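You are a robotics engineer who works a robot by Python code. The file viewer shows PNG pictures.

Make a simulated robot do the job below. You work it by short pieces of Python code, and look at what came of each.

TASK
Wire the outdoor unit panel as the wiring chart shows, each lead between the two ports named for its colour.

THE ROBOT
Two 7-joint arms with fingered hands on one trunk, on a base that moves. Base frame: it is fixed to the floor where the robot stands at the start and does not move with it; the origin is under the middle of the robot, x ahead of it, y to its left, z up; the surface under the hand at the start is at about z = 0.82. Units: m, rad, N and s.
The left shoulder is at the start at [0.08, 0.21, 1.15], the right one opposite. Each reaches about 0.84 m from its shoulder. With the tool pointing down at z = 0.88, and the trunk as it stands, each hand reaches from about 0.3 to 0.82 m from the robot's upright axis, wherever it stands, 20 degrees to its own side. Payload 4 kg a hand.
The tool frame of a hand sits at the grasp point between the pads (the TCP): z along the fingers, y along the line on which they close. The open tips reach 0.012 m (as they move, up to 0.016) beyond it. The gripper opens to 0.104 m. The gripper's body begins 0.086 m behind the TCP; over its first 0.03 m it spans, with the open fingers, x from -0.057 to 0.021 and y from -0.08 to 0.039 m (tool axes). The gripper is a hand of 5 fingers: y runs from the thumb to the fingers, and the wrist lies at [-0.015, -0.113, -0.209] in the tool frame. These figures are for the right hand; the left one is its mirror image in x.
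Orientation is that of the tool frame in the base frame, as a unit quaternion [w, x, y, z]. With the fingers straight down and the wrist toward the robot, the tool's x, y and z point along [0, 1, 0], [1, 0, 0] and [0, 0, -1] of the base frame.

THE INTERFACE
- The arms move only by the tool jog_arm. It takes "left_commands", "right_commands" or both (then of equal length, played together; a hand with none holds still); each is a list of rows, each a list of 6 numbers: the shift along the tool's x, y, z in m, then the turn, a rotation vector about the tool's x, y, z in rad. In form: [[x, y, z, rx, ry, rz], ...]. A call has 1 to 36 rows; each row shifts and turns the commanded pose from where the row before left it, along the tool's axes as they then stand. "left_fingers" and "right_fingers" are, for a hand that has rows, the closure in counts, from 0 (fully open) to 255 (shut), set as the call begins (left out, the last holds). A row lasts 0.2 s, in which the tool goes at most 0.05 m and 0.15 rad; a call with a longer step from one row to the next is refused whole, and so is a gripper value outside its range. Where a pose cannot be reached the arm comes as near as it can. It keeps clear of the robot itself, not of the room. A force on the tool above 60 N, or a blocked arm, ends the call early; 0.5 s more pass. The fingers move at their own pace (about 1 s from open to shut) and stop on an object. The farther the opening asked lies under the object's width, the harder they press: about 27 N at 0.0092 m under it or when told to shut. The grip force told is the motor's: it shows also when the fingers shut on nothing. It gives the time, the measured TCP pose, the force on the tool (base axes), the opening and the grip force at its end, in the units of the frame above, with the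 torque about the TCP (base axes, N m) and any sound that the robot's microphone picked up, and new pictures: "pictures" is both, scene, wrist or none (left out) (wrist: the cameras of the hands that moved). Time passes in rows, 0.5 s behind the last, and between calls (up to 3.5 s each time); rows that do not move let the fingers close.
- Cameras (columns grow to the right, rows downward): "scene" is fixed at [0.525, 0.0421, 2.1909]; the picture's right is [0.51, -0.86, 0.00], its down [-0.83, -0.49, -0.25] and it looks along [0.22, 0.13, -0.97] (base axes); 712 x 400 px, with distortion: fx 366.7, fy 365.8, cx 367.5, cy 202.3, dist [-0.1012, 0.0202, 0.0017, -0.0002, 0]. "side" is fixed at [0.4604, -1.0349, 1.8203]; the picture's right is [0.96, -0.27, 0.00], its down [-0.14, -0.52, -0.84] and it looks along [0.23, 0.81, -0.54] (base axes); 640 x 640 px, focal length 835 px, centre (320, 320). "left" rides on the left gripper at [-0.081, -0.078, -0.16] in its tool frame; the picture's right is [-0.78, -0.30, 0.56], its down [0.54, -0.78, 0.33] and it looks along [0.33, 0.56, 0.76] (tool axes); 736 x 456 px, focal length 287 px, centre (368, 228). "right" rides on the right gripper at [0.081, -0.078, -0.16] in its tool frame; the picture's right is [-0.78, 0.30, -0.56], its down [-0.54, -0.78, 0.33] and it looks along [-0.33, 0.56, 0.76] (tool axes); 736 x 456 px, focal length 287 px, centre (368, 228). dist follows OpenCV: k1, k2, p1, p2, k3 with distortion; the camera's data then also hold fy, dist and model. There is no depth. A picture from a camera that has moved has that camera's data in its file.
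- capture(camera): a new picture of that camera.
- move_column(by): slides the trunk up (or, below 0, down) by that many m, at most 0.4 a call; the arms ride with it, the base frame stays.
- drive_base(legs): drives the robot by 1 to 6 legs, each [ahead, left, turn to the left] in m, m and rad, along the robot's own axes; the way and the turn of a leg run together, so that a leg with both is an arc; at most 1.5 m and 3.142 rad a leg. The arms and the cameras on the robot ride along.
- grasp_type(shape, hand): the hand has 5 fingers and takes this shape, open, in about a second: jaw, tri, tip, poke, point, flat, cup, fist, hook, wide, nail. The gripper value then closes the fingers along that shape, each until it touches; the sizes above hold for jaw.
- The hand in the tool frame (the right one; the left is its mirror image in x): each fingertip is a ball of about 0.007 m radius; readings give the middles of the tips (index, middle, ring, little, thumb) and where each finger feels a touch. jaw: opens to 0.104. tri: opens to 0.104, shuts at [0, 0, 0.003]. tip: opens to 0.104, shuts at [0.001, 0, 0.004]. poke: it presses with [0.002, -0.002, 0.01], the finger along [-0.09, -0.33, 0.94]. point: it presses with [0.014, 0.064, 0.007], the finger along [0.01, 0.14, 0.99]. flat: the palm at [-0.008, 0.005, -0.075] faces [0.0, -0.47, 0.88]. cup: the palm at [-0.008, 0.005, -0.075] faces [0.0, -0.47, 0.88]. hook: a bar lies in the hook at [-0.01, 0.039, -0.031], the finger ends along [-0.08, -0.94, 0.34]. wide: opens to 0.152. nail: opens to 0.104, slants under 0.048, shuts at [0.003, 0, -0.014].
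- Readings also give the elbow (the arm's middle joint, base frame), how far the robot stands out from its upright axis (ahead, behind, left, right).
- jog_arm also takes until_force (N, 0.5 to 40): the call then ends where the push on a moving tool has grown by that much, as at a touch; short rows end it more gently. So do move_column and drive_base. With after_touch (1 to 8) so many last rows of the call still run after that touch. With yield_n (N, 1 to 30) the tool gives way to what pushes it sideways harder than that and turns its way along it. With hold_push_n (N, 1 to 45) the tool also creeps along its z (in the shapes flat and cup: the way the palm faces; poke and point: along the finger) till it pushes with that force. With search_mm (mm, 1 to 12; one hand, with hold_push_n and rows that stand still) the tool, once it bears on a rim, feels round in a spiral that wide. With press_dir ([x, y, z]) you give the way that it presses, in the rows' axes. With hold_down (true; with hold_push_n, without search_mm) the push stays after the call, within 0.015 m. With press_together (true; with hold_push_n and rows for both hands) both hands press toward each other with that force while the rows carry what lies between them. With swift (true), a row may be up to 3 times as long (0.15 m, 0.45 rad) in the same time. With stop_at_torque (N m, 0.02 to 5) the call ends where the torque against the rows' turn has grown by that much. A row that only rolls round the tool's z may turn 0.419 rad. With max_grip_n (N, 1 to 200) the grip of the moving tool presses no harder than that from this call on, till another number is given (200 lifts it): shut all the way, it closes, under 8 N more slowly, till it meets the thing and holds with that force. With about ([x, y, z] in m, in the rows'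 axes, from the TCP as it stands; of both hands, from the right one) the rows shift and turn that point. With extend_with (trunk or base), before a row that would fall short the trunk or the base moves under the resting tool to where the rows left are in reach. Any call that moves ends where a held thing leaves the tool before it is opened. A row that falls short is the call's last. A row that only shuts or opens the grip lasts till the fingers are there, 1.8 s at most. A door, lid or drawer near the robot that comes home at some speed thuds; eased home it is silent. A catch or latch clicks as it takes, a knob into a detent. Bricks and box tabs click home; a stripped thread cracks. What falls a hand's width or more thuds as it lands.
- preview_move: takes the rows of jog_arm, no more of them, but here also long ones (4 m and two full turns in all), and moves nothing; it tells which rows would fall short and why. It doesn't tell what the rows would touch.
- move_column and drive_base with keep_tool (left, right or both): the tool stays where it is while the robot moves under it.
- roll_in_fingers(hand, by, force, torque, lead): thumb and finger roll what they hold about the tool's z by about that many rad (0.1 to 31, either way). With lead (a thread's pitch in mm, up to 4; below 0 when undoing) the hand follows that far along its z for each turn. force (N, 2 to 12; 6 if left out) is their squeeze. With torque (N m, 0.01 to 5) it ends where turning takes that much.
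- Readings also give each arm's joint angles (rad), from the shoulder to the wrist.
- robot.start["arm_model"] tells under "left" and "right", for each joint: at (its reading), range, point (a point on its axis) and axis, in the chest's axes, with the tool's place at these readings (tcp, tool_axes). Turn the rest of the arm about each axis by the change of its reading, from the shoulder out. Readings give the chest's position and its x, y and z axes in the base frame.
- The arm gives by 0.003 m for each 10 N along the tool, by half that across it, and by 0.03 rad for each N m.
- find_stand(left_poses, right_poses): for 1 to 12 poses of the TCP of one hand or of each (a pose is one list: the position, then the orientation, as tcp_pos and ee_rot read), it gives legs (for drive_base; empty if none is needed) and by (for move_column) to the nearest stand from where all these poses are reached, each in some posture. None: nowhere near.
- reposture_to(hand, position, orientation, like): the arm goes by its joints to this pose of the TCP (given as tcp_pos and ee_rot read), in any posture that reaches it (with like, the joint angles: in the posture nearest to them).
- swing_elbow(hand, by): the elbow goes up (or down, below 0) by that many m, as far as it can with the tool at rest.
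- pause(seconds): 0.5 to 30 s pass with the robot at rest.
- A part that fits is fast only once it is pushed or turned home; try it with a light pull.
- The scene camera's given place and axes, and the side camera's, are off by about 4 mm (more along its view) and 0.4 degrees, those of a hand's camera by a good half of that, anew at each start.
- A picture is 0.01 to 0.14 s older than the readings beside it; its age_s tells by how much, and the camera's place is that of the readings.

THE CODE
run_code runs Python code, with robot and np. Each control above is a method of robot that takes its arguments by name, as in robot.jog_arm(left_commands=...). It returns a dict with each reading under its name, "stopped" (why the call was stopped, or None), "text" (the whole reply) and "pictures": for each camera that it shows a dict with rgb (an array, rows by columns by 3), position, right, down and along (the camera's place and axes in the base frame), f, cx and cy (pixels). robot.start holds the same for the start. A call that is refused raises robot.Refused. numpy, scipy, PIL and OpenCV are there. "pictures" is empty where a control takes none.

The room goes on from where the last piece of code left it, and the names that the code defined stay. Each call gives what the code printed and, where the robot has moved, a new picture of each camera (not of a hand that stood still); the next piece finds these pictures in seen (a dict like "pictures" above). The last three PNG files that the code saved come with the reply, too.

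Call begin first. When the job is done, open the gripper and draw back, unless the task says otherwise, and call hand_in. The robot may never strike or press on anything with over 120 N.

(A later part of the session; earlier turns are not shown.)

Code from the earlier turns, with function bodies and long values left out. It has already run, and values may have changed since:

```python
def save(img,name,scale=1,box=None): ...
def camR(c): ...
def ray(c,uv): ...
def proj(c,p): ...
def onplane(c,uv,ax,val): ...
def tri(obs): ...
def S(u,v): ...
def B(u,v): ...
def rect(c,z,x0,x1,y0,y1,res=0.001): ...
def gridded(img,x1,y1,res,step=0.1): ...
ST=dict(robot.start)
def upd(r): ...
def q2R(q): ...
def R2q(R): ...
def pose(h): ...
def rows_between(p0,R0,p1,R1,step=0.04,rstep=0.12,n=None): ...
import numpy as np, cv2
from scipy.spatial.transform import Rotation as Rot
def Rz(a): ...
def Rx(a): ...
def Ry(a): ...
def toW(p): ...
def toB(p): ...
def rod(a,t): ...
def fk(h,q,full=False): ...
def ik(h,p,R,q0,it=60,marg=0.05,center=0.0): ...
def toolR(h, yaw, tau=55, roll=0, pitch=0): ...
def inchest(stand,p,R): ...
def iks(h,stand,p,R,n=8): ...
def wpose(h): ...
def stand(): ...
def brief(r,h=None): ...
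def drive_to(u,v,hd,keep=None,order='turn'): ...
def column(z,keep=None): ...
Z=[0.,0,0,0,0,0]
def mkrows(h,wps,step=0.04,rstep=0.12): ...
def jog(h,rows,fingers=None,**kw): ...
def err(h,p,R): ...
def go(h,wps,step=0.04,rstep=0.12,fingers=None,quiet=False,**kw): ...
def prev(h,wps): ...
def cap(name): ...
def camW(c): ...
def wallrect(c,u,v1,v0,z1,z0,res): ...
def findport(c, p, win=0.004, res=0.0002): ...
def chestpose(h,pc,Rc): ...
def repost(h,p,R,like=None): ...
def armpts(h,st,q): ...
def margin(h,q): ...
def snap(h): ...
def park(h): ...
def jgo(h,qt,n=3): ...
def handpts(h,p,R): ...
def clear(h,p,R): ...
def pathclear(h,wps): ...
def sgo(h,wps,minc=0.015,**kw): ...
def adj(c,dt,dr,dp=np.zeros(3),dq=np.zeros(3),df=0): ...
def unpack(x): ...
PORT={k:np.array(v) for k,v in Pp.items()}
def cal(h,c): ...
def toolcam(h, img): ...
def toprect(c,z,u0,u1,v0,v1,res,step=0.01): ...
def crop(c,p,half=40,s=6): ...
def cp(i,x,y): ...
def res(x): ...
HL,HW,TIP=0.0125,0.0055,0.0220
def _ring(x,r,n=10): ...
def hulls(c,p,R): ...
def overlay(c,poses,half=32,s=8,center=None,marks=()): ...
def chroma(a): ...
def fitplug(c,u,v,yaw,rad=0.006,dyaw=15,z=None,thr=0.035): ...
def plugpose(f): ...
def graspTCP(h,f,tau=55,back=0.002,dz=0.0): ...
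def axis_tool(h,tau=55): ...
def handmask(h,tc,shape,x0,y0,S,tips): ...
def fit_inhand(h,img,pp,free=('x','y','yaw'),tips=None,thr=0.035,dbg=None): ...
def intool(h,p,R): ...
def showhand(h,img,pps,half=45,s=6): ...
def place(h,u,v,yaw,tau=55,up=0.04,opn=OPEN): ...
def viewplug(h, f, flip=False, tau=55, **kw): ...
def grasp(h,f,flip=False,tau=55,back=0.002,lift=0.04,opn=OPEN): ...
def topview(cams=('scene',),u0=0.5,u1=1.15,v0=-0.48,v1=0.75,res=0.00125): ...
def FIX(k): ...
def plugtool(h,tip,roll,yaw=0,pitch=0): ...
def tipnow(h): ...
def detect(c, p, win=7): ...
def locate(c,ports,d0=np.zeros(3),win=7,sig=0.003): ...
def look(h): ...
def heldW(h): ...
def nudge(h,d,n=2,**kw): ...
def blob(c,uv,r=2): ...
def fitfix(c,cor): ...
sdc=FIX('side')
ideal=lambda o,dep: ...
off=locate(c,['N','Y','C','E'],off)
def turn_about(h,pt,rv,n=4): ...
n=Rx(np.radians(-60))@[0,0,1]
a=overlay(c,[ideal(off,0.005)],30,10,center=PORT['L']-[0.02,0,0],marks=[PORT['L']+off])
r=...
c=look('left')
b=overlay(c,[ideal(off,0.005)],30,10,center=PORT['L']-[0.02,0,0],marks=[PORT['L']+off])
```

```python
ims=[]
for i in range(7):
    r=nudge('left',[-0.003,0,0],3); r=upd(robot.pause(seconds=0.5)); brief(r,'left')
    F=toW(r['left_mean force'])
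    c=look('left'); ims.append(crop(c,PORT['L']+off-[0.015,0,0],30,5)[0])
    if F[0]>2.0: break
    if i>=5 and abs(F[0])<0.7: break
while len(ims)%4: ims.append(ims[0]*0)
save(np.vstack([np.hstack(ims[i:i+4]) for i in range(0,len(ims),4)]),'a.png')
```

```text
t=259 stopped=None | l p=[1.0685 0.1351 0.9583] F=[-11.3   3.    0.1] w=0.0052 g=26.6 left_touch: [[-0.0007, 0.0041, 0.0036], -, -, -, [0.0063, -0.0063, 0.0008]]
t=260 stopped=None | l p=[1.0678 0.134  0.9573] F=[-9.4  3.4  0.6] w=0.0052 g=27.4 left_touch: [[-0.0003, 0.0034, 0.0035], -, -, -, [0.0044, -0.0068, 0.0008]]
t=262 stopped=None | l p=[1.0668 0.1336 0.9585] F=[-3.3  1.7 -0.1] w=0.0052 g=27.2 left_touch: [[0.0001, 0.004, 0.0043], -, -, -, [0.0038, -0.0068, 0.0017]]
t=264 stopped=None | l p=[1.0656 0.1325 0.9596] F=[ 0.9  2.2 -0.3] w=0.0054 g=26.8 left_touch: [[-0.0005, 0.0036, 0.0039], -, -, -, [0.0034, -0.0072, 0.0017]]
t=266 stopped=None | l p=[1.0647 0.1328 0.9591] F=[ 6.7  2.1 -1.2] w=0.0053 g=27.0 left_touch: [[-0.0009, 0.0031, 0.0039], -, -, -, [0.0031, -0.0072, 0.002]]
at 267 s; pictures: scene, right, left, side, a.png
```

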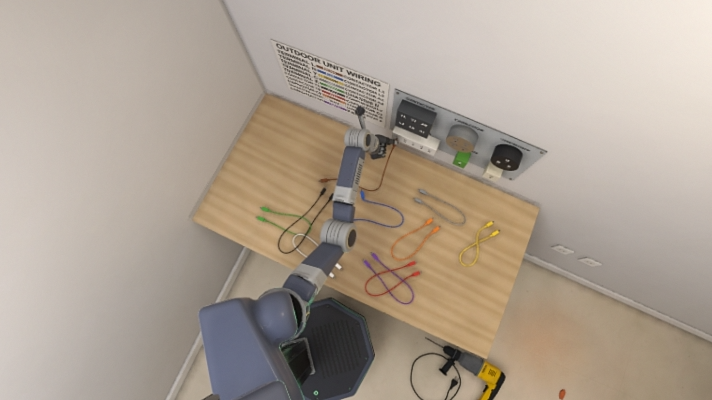

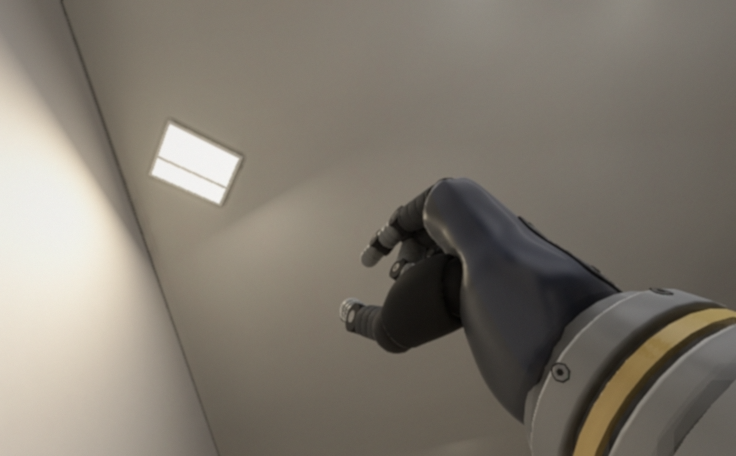

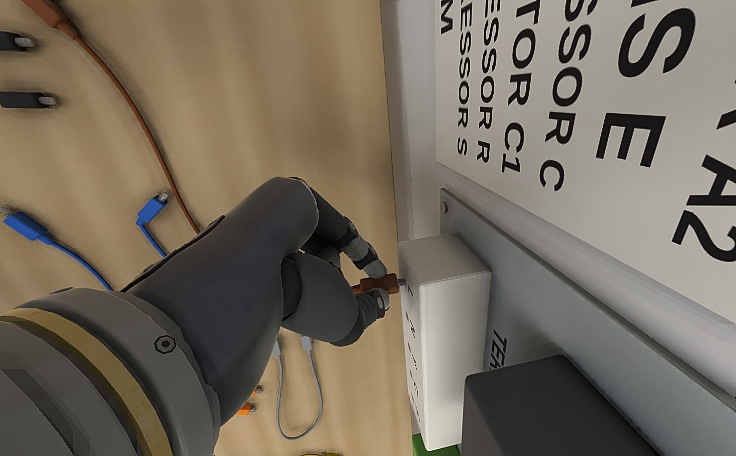

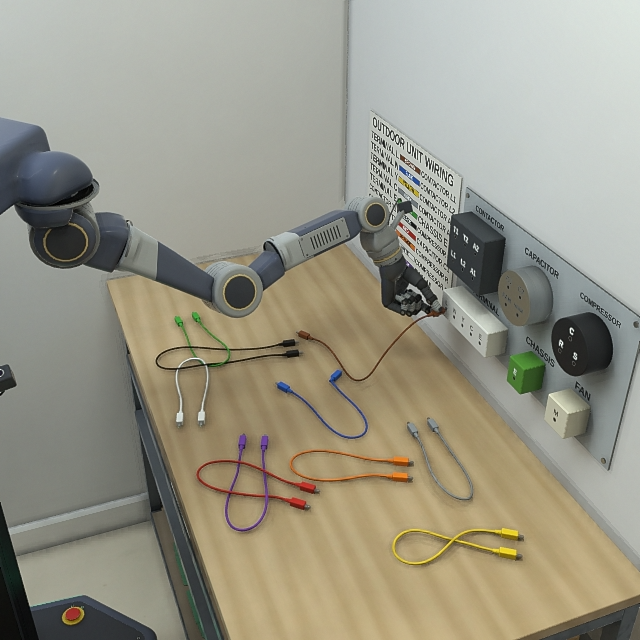

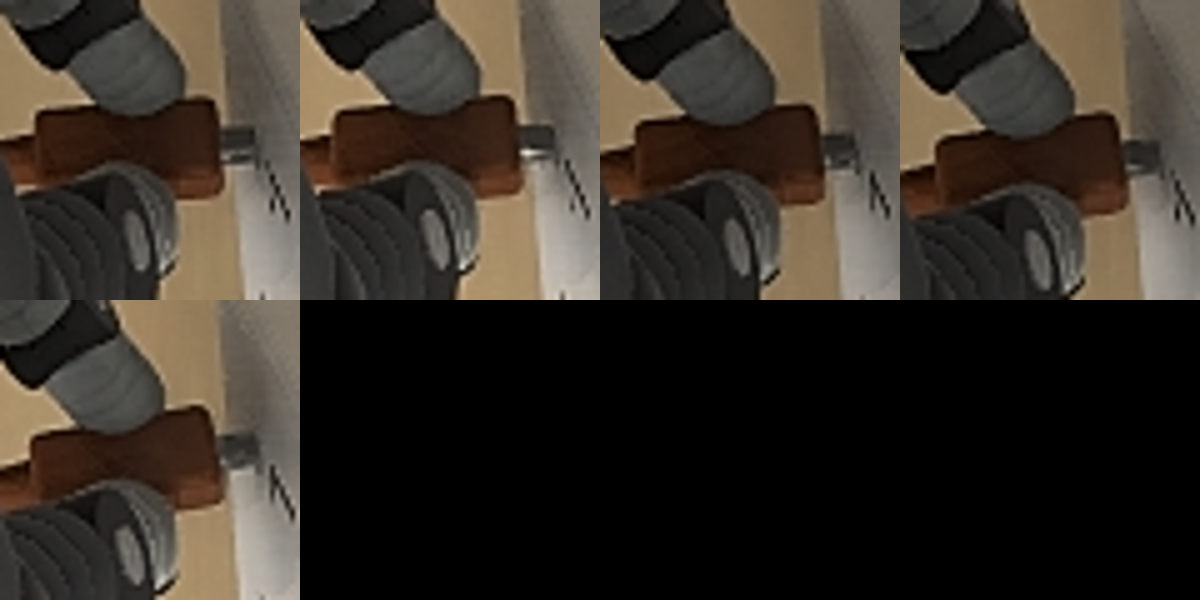

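```python
def relax(h,target=(0,0,0),tol=0.8,n=5,k=(0.0006,0.0008,0.0008)):
    for i in range(n):
        r=upd(robot.pause(seconds=0.5)); F=toW(r[h+'_mean force'])-np.array(target)
        if np.abs(F).max()<tol: break
        nudge(h,np.clip(F*np.array(k),-0.004,0.004))
    return r
r=relax('left'); brief(r,'left')
r=jog('left',[Z]*3,fingers=205); brief(r,'left')
c=look('left'); off=locate(c,['N','Y','C','E'],off)
sdc=FIX('side')
a=overlay(c,[ideal(off,0.005)],30,10,center=PORT['L']-[0.02,0,0],marks=[PORT['L']+off])
b=overlay(sdc,[ideal(0,0.005)],20,15,marks=[PORT['L']])
save(np.hstack([a,b]),'a.png')
```

```text
t=269 stopped=None | l p=[1.0649 0.1328 0.9573] F=[0.3 0.2 0.2] w=0.0049 g=27.3 left_touch: [[-0.0014, 0.004, 0.0046], -, -, -, [0.0052, -0.0071, 0.0017]]
t=270 stopped=None | l p=[1.065  0.1331 0.9574] F=[0.1 0.2 0.2] w=0.0214 g=0.0 
panel offset mm [-2.2 -6.2 -0.1] {'N': (0.22, 0.1), 'Y': (0.21, 0.2), 'C': (0.18, 0.4), 'E': (0.19, 5.8)}
at 271 s; pictures: scene, left, side, a.png
```

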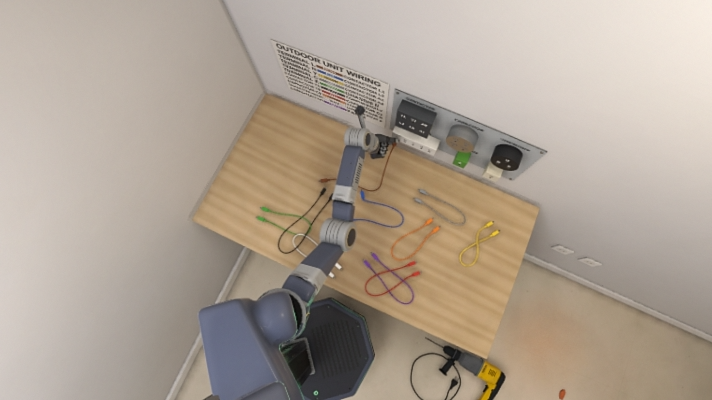

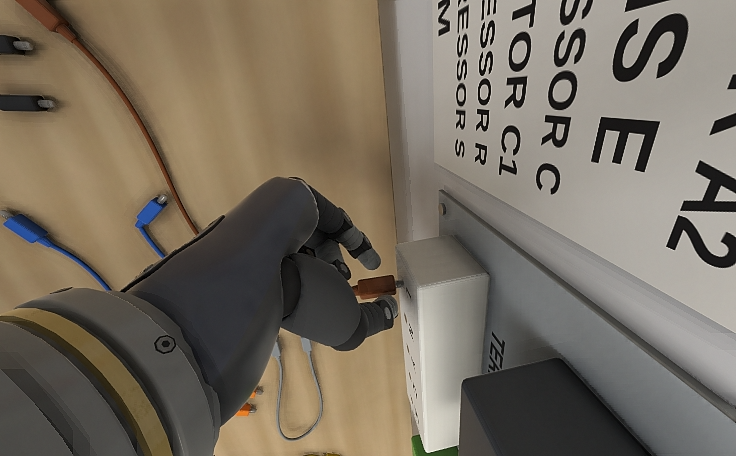

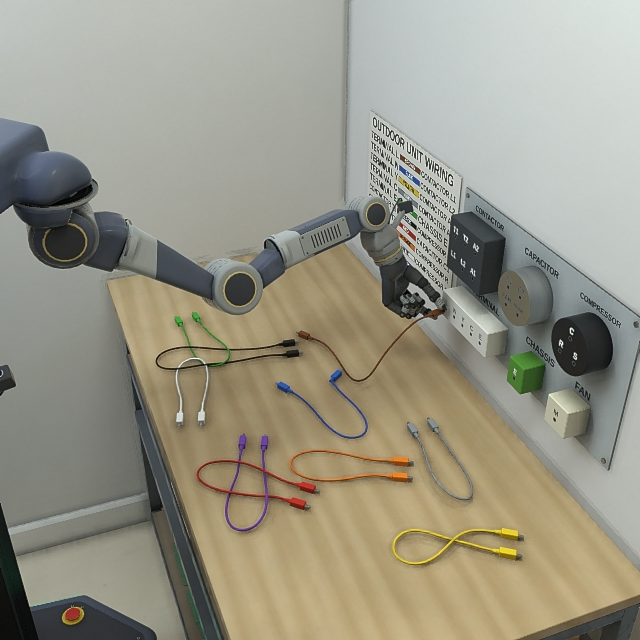

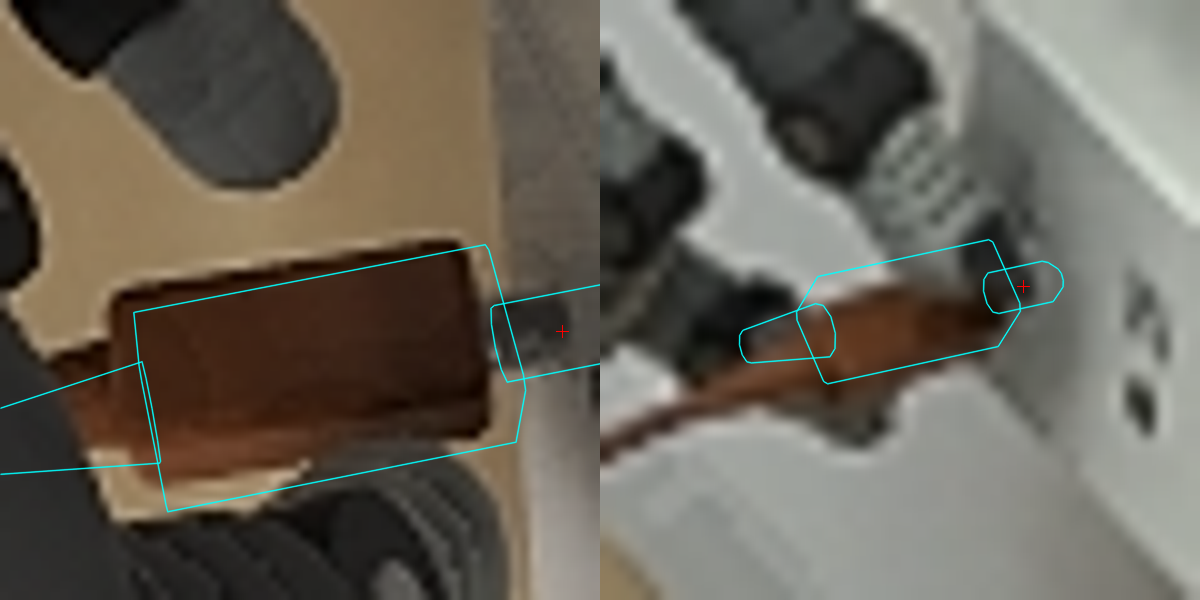

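```python
PC=np.array([0,-0.0015,0.0035])
def regrip_pose(h,pt,roll,tau):
    R=toolR(h,0,tau,roll); return np.array(pt)-R@PC,R
g=PORT['L']+np.array([-0.002,-0.0045,0.0008])+[0.0035-TIP-0.003,0,-0.0012]
p,R=regrip_pose('left',g,-60,30); print(p,wpose('left')[0],pathclear('left',[(p,R)]))
r=sgo('left',[(p,R)],minc=0.0,step=0.003,rstep=0.05)
c=look('left'); off=locate(c,['N','Y','C','E'],np.array([-0.002,-0.0045,0.0008]))
sdc=FIX('side')
pt,Rt=wpose('left'); tips=[pt+Rt@np.array(ST['left_fingertips'][i]) for i in (0,4)]; print((np.mean(tips,0)-PORT['L']-off)*1000)
a=overlay(c,[ideal(off,0.0035)],30,10,center=PORT['L']-[0.02,0,0],marks=[PORT['L']+off]+tips)
b=overlay(sdc,[ideal(0,0.0035)],20,15,marks=[PORT['L']]+[t-off for t in tips])
save(np.hstack([a,b]),'a.png')
```

```text
[1.0604 0.1278 0.9562] [1.065  0.133  0.9574] {'table': 0.105, 'wall': 0.016, 'side': 0.448}
t=273 stopped=None | l p=[1.0608 0.1293 0.9572] F=[-0.7 -0.2  0.1] w=0.0215 g=0.0 
panel offset mm [ 0.4 -4.4  1.2] {'N': (0.62, 0.9), 'Y': (0.82, 0.4), 'C': (0.8, 0.2), 'E': (0.74, 0.2)}
[-23.187    2.3357  -2.4036]
at 274 s; pictures: scene, left, side, a.png
```

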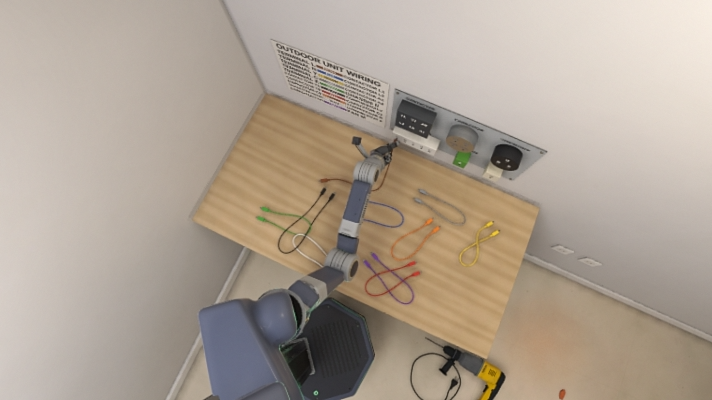

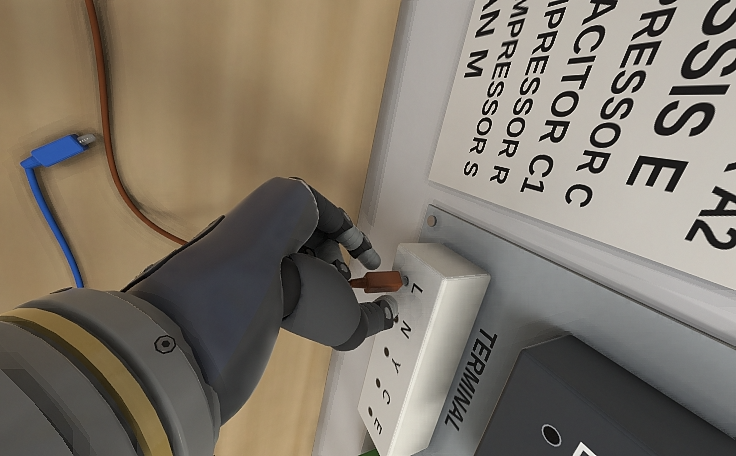

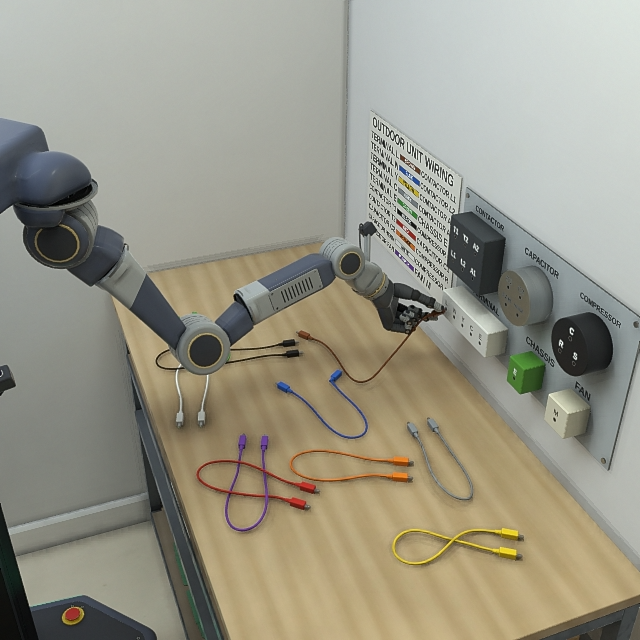

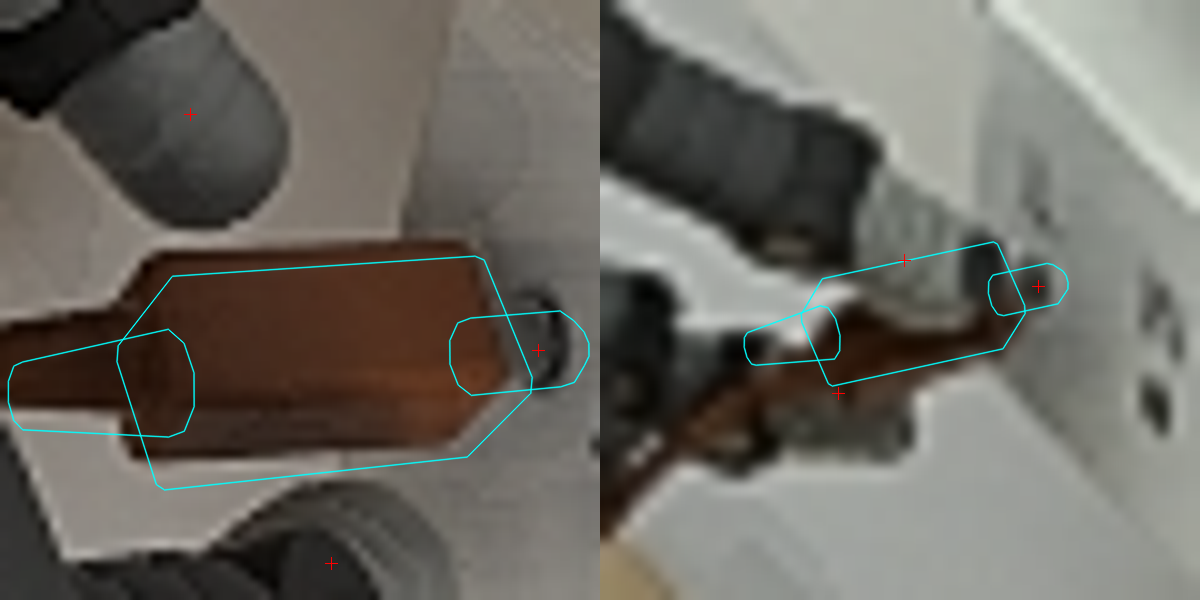

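```python
def pinchW(h):
    pt,Rt=wpose(h); return pt+Rt@np.mean([ST[h+'_fingertips'][i] for i in (0,4)],0)
nudge('left',[0.001,-0.001,0.0005])
r=jog('left',[Z]*5,fingers=255); brief(r,'left')
d=pinchW('left')-PORT['L']-off; print(d*1000)
nudge('left',[0,-d[1],-d[2]]); r=upd(robot.pause(seconds=0.5)); brief(r,'left')
ims=[]
for i in range(8):
    c=look('left'); ims.append(overlay(c,[ideal(off,0.0035)],30,5,center=PORT['L']-[0.015,0,0]))
    r=nudge('left',[0.003,0,0],3); 
    if 'sound' in r['text'] or 'click' in r['text']: print(r['text'][-200:])
    r=upd(robot.pause(seconds=0.5)); brief(r,'left')
    if toW(r['left_mean force'])[0]<-24: break
c=look('left'); ims.append(overlay(c,[ideal(off,0.0035)],30,5,center=PORT['L']-[0.015,0,0]))
def grid(ims,n=4):
    ims=list(ims)
    while len(ims)%n: ims.append(ims[0]*0)
    return np.vstack([np.hstack(ims[i:i+n]) for i in range(0,len(ims),n)])
save(grid(ims,5),'a.png')
```

```text
t=281 stopped=None | l p=[1.0607 0.1279 0.9571] F=[-0.6  0.8  0.2] w=0.0035 g=27.4 left_touch: [[-0.0009, 0.0051, 0.0046], -, -, -, [-0.0002, -0.0061, 0.0022]]
[-23.2494   0.6476  -0.4893]
t=282 stopped=None | l p=[1.0607 0.1278 0.9576] F=[-1.6  1.5  0.1] w=0.0022 g=26.4 left_touch: [[-0.0004, 0.0072, 0.0047], -, -, -, [0.0006, -0.0047, 0.0032]]
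t=284 stopped=None | l p=[1.0613 0.1275 0.9577] F=[-6.6  1.9  0.2] w=0.0022 g=27.3 left_touch: [[-0.0012, 0.0066, 0.0051], -, -, -, [0.0004, -0.0046, 0.003]]
t=286 stopped=None | l p=[1.0626 0.1273 0.9572] F=[-11.    1.8   0. ] w=0.0022 g=26.9 left_touch: [[0.0002, 0.0072, 0.0057], -, -, -, [0.0004, -0.0058, 0.002]]
t=288 stopped=None | l p=[1.0649 0.1276 0.957 ] F=[-15.6   2.1   0.1] w=0.0022 g=27.3 left_touch: [[-0.0002, 0.0071, 0.0048], -, -, -, [0.0018, -0.0047, 0.0024]]
t=290 stopped=None | l p=[1.0668 0.1296 0.957 ] F=[-19.2   2.    0.4] w=0.0018 g=26.8 left_touch: [[-0.0003, 0.0072, 0.0047], -, -, -, [0.0039, -0.0044, 0.0019]]
t=292 stopped=None | l p=[1.0685 0.1287 0.9587] F=[-20.3   2.7   0.6] w=0.0018 g=27.1 left_touch: [[-0.0002, 0.007, 0.0041], -, -, -, [0.0055, -0.0043, 0.002]]
t=294 stopped=None | l p=[1.0709 0.1293 0.9576] F=[-21.3   3.7   0.2] w=0.0018 g=27.0 left_touch: [[0.0001, 0.0069, 0.005], -, -, -, [0.0062, -0.0038, 0.0009]]
t=295 stopped=None | l p=[1.071  0.1296 0.9582] F=[-24.9   3.4   0.2] w=0.0018 g=26.8 left_touch: [[-0.0003, 0.0069, 0.0062], -, -, -, [0.0076, -0.0036, 0.0011]]
at 296 s; pictures: scene, right, left, side, a.png
```

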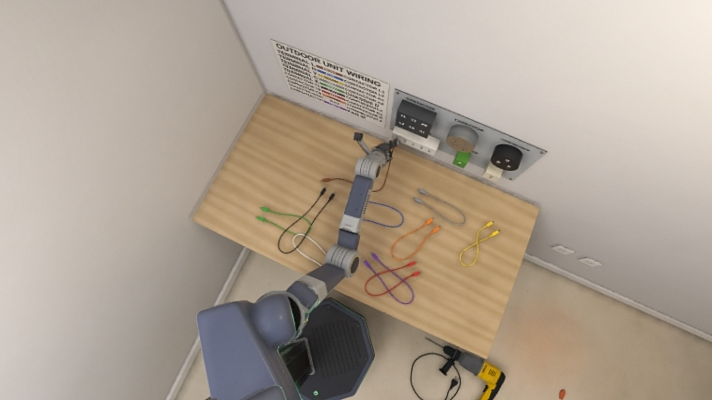

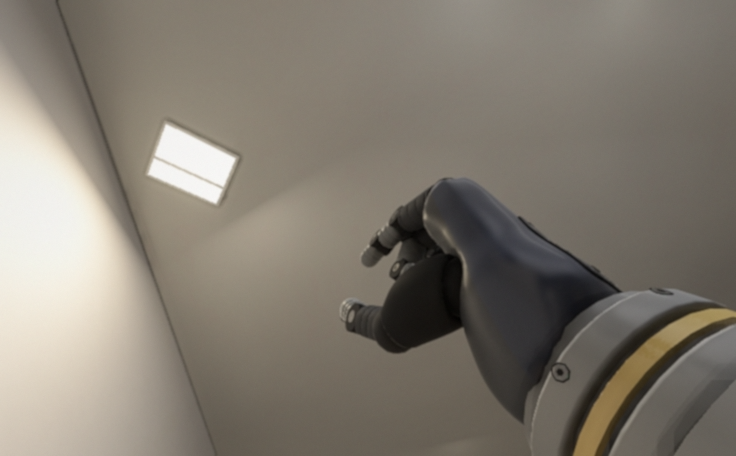

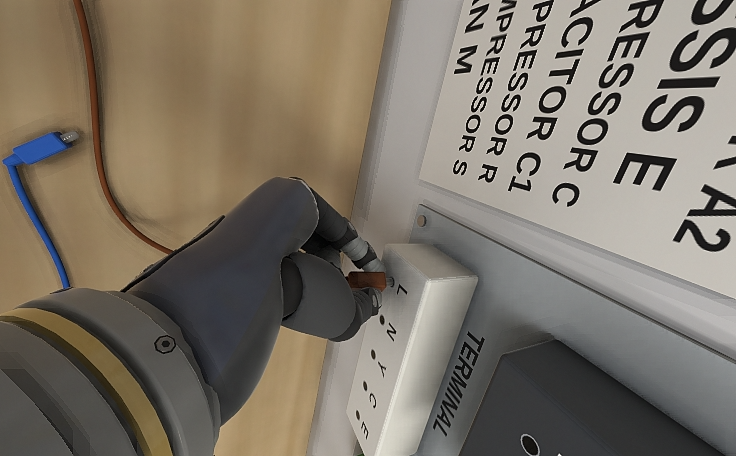

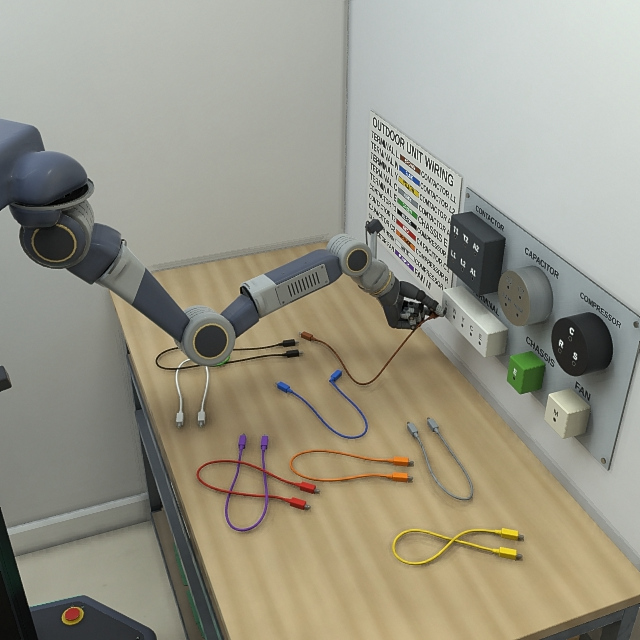

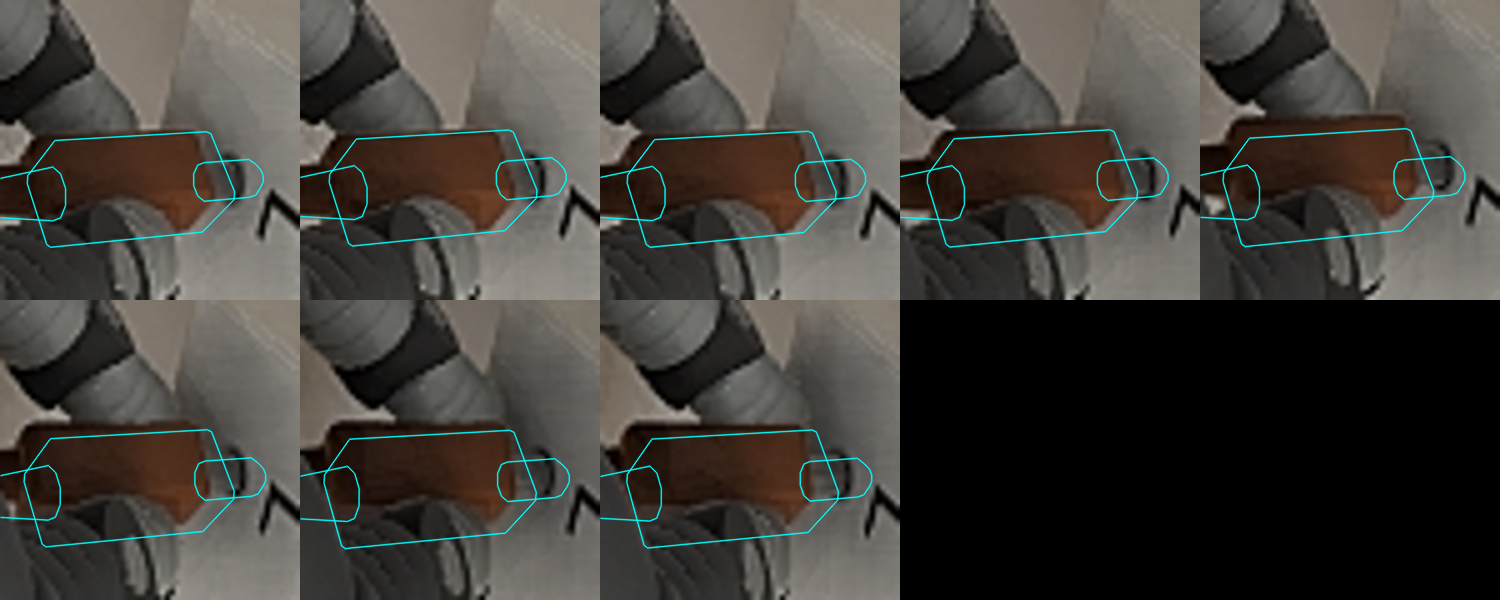

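```python
r=relax('left',(0,0,0),tol=1.2,n=8); brief(r,'left')
r=jog('left',[Z]*3,fingers=205); 
g=PORT['L']+np.array([-0.001,-0.0045,0.001])+[0.0035-TIP-0.003,0,-0.0005]
p,R=regrip_pose('left',g,-60,30); go('left',[(p,R)],step=0.003,quiet=True)
r=jog('left',[Z]*5,fingers=255); brief(r,'left')
r=relax('left',(-7,0,0),tol=1.0,n=6); brief(r,'left')
ims=[]
for i in range(5):
    c=look('left'); ims.append(crop(c,PORT['L']-[0.015,0.004,0],30,5)[0])
    turn_about('left',PORT['L']+off,[np.radians(-7.5),0,0],3); r=upd(robot.pause(seconds=0.5)); brief(r,'left'); print('   T',toW(r['left_torque']))
c=look('left'); ims.append(crop(c,PORT['L']-[0.015,0.004,0],30,5)[0])
save(grid(ims,3),'a.png')
```

```text
t=305 stopped=None | l p=[1.0694 0.1303 0.9585] F=[ 0.  -0.8  0.3] w=0.0006 g=27.0 left_touch: [[-0.0015, 0.0069, 0.0046], -, -, -, [0.0052, -0.0037, 0.0015]]
t=310 stopped=None | l p=[1.0624 0.1274 0.9569] F=[0.1 0.2 0.2] w=0.0052 g=27.4 left_touch: [[-0.0007, 0.0057, 0.0046], -, -, -, [-0.0003, -0.0062, 0.0032]]
t=312 stopped=None | l p=[1.0627 0.1277 0.9582] F=[-7.3  0.8  0.7] w=0.0052 g=26.7 left_touch: [[-0.0002, 0.0069, 0.0045], -, -, -, [0.0012, -0.0048, 0.0032]]
t=314 stopped=None | l p=[1.0655 0.1289 0.9563] F=[-8.9  0.8  0.4] w=0.0054 g=27.2 left_touch: [[0.0005, 0.0065, 0.0043], -, -, -, [0.0024, -0.0048, 0.0021]]
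   T [0.003  0.0299 0.02  ]
t=316 stopped=None | l p=[1.0643 0.1297 0.9556] F=[-6.6  2.6  0.8] w=0.0053 g=27.1 left_touch: [[-0.0006, 0.0067, 0.0043], -, -, -, [0.002, -0.0047, 0.0022]]
   T [0.0338 0.0368 0.02  ]
t=319 stopped=None | l p=[1.0645 0.1298 0.9557] F=[-6.2  2.3  0.2] w=0.0051 g=26.8 left_touch: [[0.0, 0.0058, 0.0033], -, -, -, [0.003, -0.0049, 0.002]]
   T [0.0249 0.0478 0.01  ]
t=321 stopped=None | l p=[1.0651 0.1299 0.9547] F=[-6.2  2.8  0.4] w=0.0049 g=26.8 left_touch: [[0.0002, 0.0059, 0.0046], -, -, -, [0.0026, -0.0057, 0.0021]]
   T [ 0.0109  0.009  -0.04  ]
t=323 stopped=None | l p=[1.0661 0.13   0.9543] F=[-6.3  3.2 -0.3] w=0.0047 g=27.0 left_touch: [[0.0003, 0.0065, 0.0038], -, -, -, [0.0045, -0.0059, 0.0023]]
   T [ 0.0239  0.0378 -0.01  ]
at 323 s; pictures: scene, right, left, side, a.png
```

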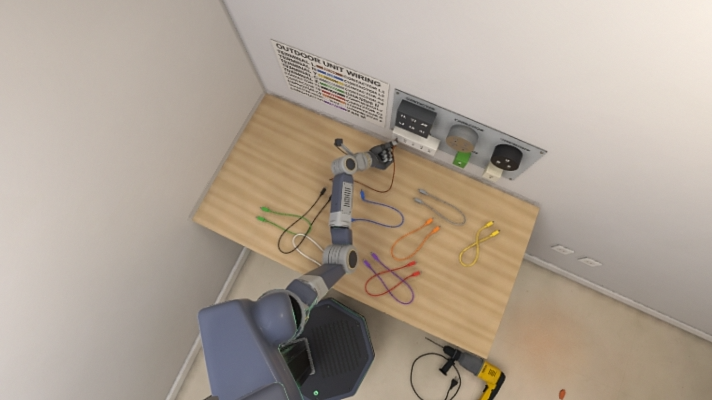

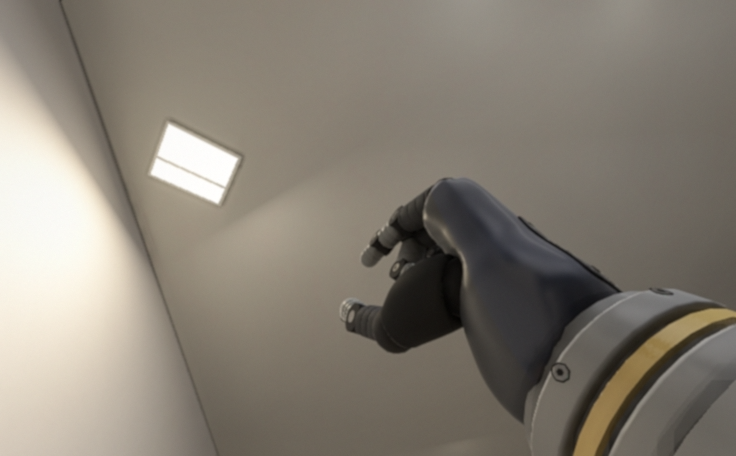

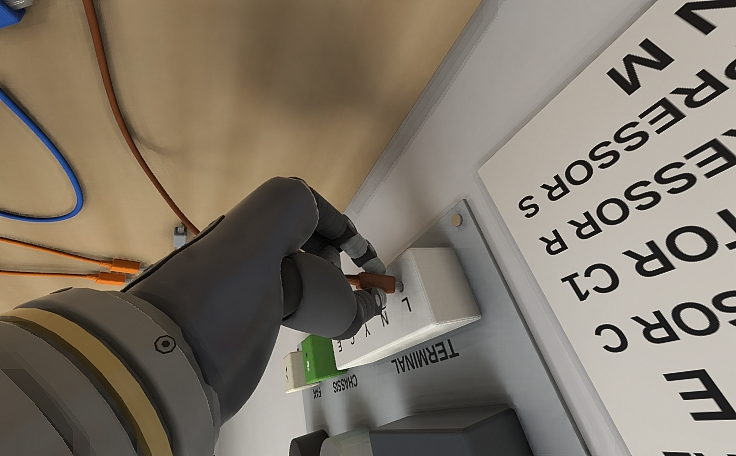

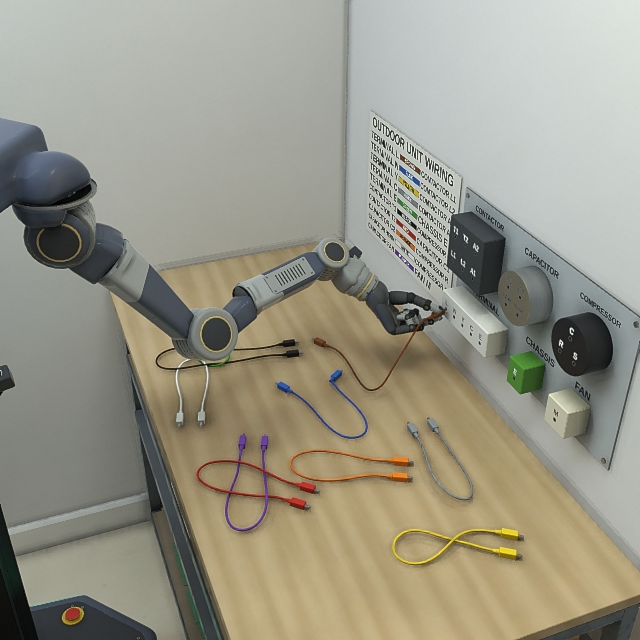

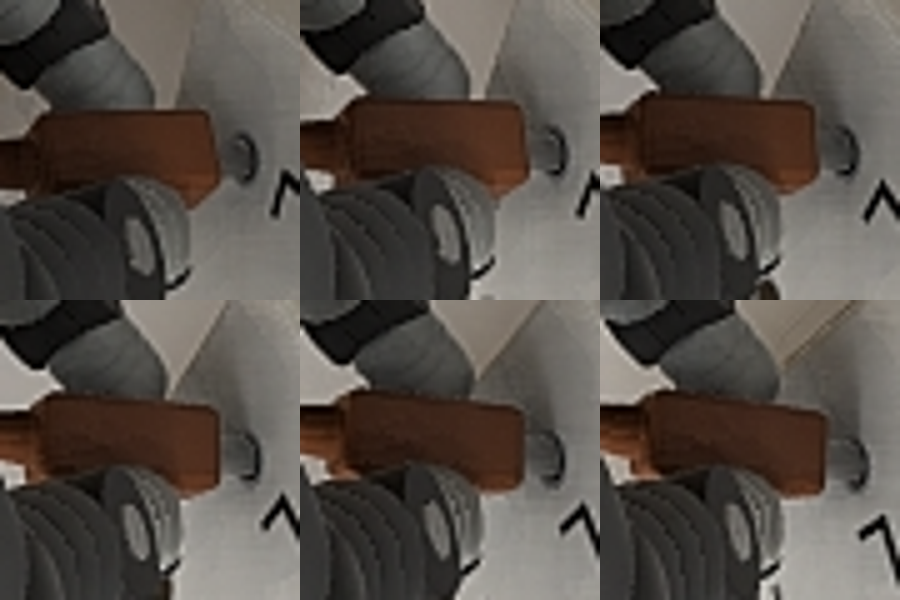

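```python
r=relax('left',(-2,0,0),tol=0.7,n=6); brief(r,'left')
turn_about('left',pinchW('left'),[np.radians(7.5),0,0],3)
p,R=wpose('left'); d=pinchW('left')-PORT['L']-off; print(d*1000)
nudge('left',[0,-d[1]*0.8,-d[2]*0.8]); r=upd(robot.pause(seconds=0.5)); brief(r,'left')
r=jog('left',[Z]*3,fingers=190); brief(r,'left')
c=look('left'); a=crop(c,PORT['L']-[0.015,0.004,0],30,8)[0]
p,R=wpose('left')
go('left',[(p+[-0.01,0.05,0.0],None)],step=0.01)
c=look('left'); b=crop(c,PORT['L']-[0.015,0.004,0],30,8)[0]
save(np.hstack([a,b]),'a.png')
```

```text
t=326 stopped=None | l p=[1.0652 0.1299 0.9525] F=[-2.3 -0.4  0. ] w=0.0046 g=26.9 left_touch: [[-0.0004, 0.0053, 0.0034], -, -, -, [0.0029, -0.0055, 0.002]]
[-22.2645   0.8448  -3.316 ]
t=328 stopped=None | l p=[1.0633 0.1285 0.955 ] F=[-3.2 -0.1  0. ] w=0.0046 g=27.2 left_touch: [[-0.0003, 0.0067, 0.0034], -, -, -, [0.0033, -0.0049, 0.0023]]
t=330 stopped=None | l p=[1.0665 0.13   0.9581] F=[-1.2 -0.  -1. ] w=0.0278 g=0.1 
t=332 stopped=None | l p=[1.0541 0.1786 0.9573] F=[0.3 0.8 0.6] w=0.0277 g=0.0
at 332 s; pictures: scene, left, side, a.png
```

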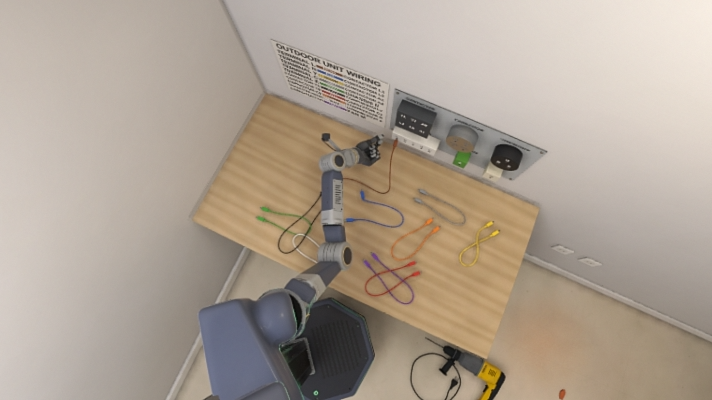

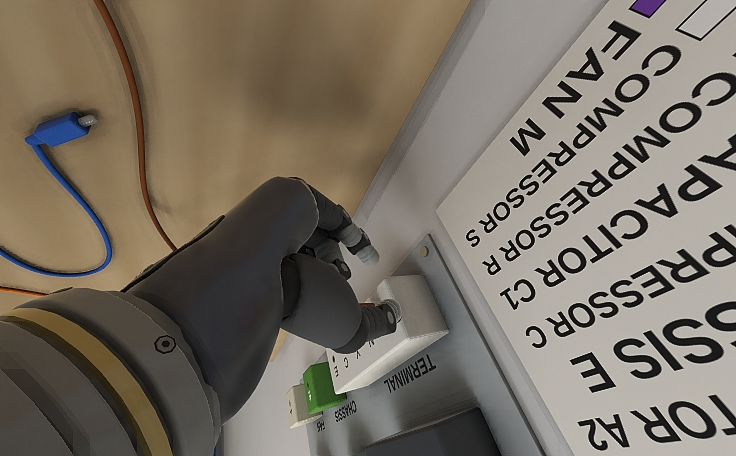

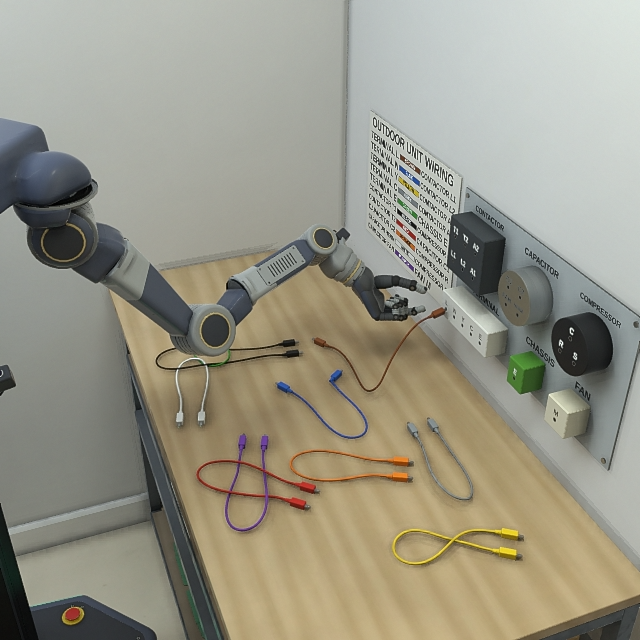

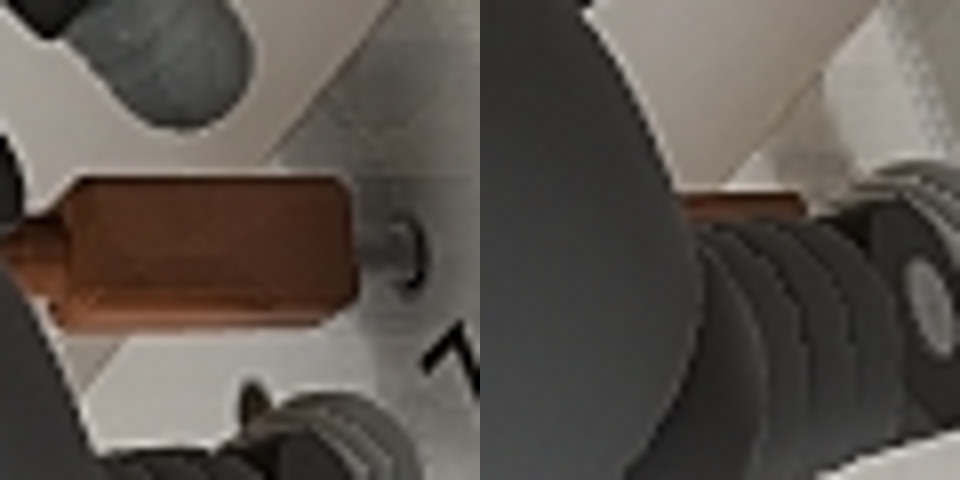

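```python
lib='''
def campose_options(h,cpos,target,pix=None,avoid=(),minc=0.012):
    tc=toolcam(h,None); out=[]
    pixs=[pix] if pix else ([(640,120),(660,230),(560,80),(600,350),(520,200),(420,80)] if h=='left' else [(96,120),(76,230),(176,80),(136,350),(216,200),(316,80)])
    dW=np.array(target)-cpos; dW/=np.linalg.norm(dW); q0=np.array(ST[h+'_joint angles']); p0,R0=wpose(h)
    for px in pixs:
        dT=ray(tc,px)[1]; Ra=Rot.align_vectors([dW],[dT])[0].as_matrix()
        for a in range(0,360,10):
            R=Rot.from_rotvec(dW*np.radians(a)).as_matrix()@Ra; p=cpos-R@tc['position']
            m=clear(h,p,R)
            if min(m.values())<minc: continue
            Ph,r=handpts(h,p,R)
            if any((np.linalg.norm(Ph-np.array(x),axis=1)-r).min()<0.02 for x in avoid): continue
            out.append((np.degrees(Rot.from_matrix(R0.T@R).magnitude()),px,p,R))
    out.sort(key=lambda x:x[0]); res=[]
    for ang,px,p,R in out[:25]:
        q,e=ik(h,*inchest(stand(),p,R),q0)
        if e<1e-3: res.append((ang,px,p,R))
        if len(res)>=3: break
    return res
'''
open('lib12.py','w').write(lib); exec(lib)
Lp=PORT['L']+off
av=[Lp-[d,0,0] for d in (0.01,0.03,0.05)]+[Lp-[0.07,0,0.02],Lp-[0.1,0,0.06]]
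for cpos,tgt in [(Lp+[-0.03,0.10,0.02],Lp),(Lp+[-0.045,0.03,0.10],Lp),(PORT['Y']+off+[-0.10,0,0.0],PORT['Y']+off),(PORT['L1']+off+[-0.10,0,0.0],PORT['L1']+off)]:
    o=campose_options('left',np.array(cpos),tgt,avoid=av); print([(round(a),px,p.round(3)) for a,px,p,R in o])
```

```text
[]
[(32, (560, 80), array([ 1.052, -0.015,  0.956])), (34, (420, 80), array([1.057, 0.002, 0.933])), (35, (560, 80), array([ 1.031, -0.008,  0.945]))]
[]
[]
at 332 s; pictures: none, as the robot has not moved
```

```python
opts=[]
for cpos,tgt in [(Lp+[-0.04,0.14,0.05],Lp),(Lp+[-0.045,0.10,0.10],Lp),(Lp+[-0.05,0.03,0.13],Lp),(PORT['Y']+off+[-0.14,0,0.0],PORT['Y']+off),(PORT['L1']+off+[-0.135,0,0.0],PORT['L1']+off)]:
    o=campose_options('left',np.array(cpos),tgt,avoid=av); print([(round(a),px,p.round(3)) for a,px,p,R in o]); opts.append(o)
```

```text
[]
[(34, (420, 80), array([1.048, 0.03 , 1.024])), (39, (420, 80), array([1.03 , 0.032, 1.013])), (39, (520, 200), array([1.017, 0.05 , 0.968]))]
[(26, (420, 80), array([1.066, 0.004, 0.962])), (34, (560, 80), array([ 1.052, -0.011,  0.981])), (35, (420, 80), array([1.047, 0.009, 0.954]))]
[(16, (660, 230), array([ 1.088, -0.061,  0.889])), (152, (640, 120), array([1.078, 0.205, 0.917])), (155, (660, 230), array([1.088, 0.202, 0.957]))]
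[(63, (640, 120), array([1.083, 0.014, 1.177])), (72, (640, 120), array([1.083, 0.034, 1.194])), (77, (660, 230), array([1.093, 0.028, 1.178]))]
at 332 s; pictures: none, as the robot has not moved
```

```python
_,px,p,R=opts[4][0]
sgo('left',[((1.02,0.2,1.05),None),(p-[0.07,0,0],R),(p,R)],minc=0.008,step=0.03)
c=look('left'); o1=locate(c,['L1','L2','T1','T2','A1','A2'],off)
a=np.hstack([cv2.resize(wallrect(c,1.087+o1[0],PORT[k][1]+o1[1]+0.008,PORT[k][1]+o1[1]-0.008,PORT[k][2]+o1[2]+0.008,PORT[k][2]+o1[2]-0.008,0.00005),(320,320)) for k in ['L1','L2','T1']])
a=np.clip((a/255.)**0.55*255*1.3,0,255).astype(np.uint8)
save(a,'b.png')
_,px,p2,R2=opts[2][0]
sgo('left',[(p-[0.05,0,0],R),(p2-[0.05,0,-0.05],R2),(p2,R2)],minc=0.006,step=0.03)
c=look('left'); off=locate(c,['N','Y','C','E'],off)
save(np.hstack([crop(c,PORT['L']+off-[0.015,0,0],60,5)[0],overlay(c,[ideal(off,0.0035)],60,5,center=PORT['L']+off-[0.015,0,0],marks=[PORT['L']+off])]),'a.png')
```

```text
t=337 stopped=None | l p=[1.0827 0.0137 1.1774] F=[-0.3  0.1  0.8] w=0.0277 g=0.1 
panel offset mm [ 0.3 -1.9  3.4] {'L1': (0.58, 1.7), 'L2': (0.79, 0.7), 'T1': (0.32, 1.6), 'T2': (0.77, 0.5), 'A1': (0.51, 0.5), 'A2': (1.03, 1.1)}
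t=342 stopped=None | l p=[1.0665 0.0034 0.9605] F=[-0.  -0.3  0. ] w=0.0277 g=0.1 
panel offset mm [-1.6 -3.5  1.5] {'N': (0.56, 0.2), 'Y': (0.35, 0.1), 'C': (0.23, 0.1), 'E': (0.26, 0.2)}
at 342 s; pictures: scene, left, side, b.png, a.png
```

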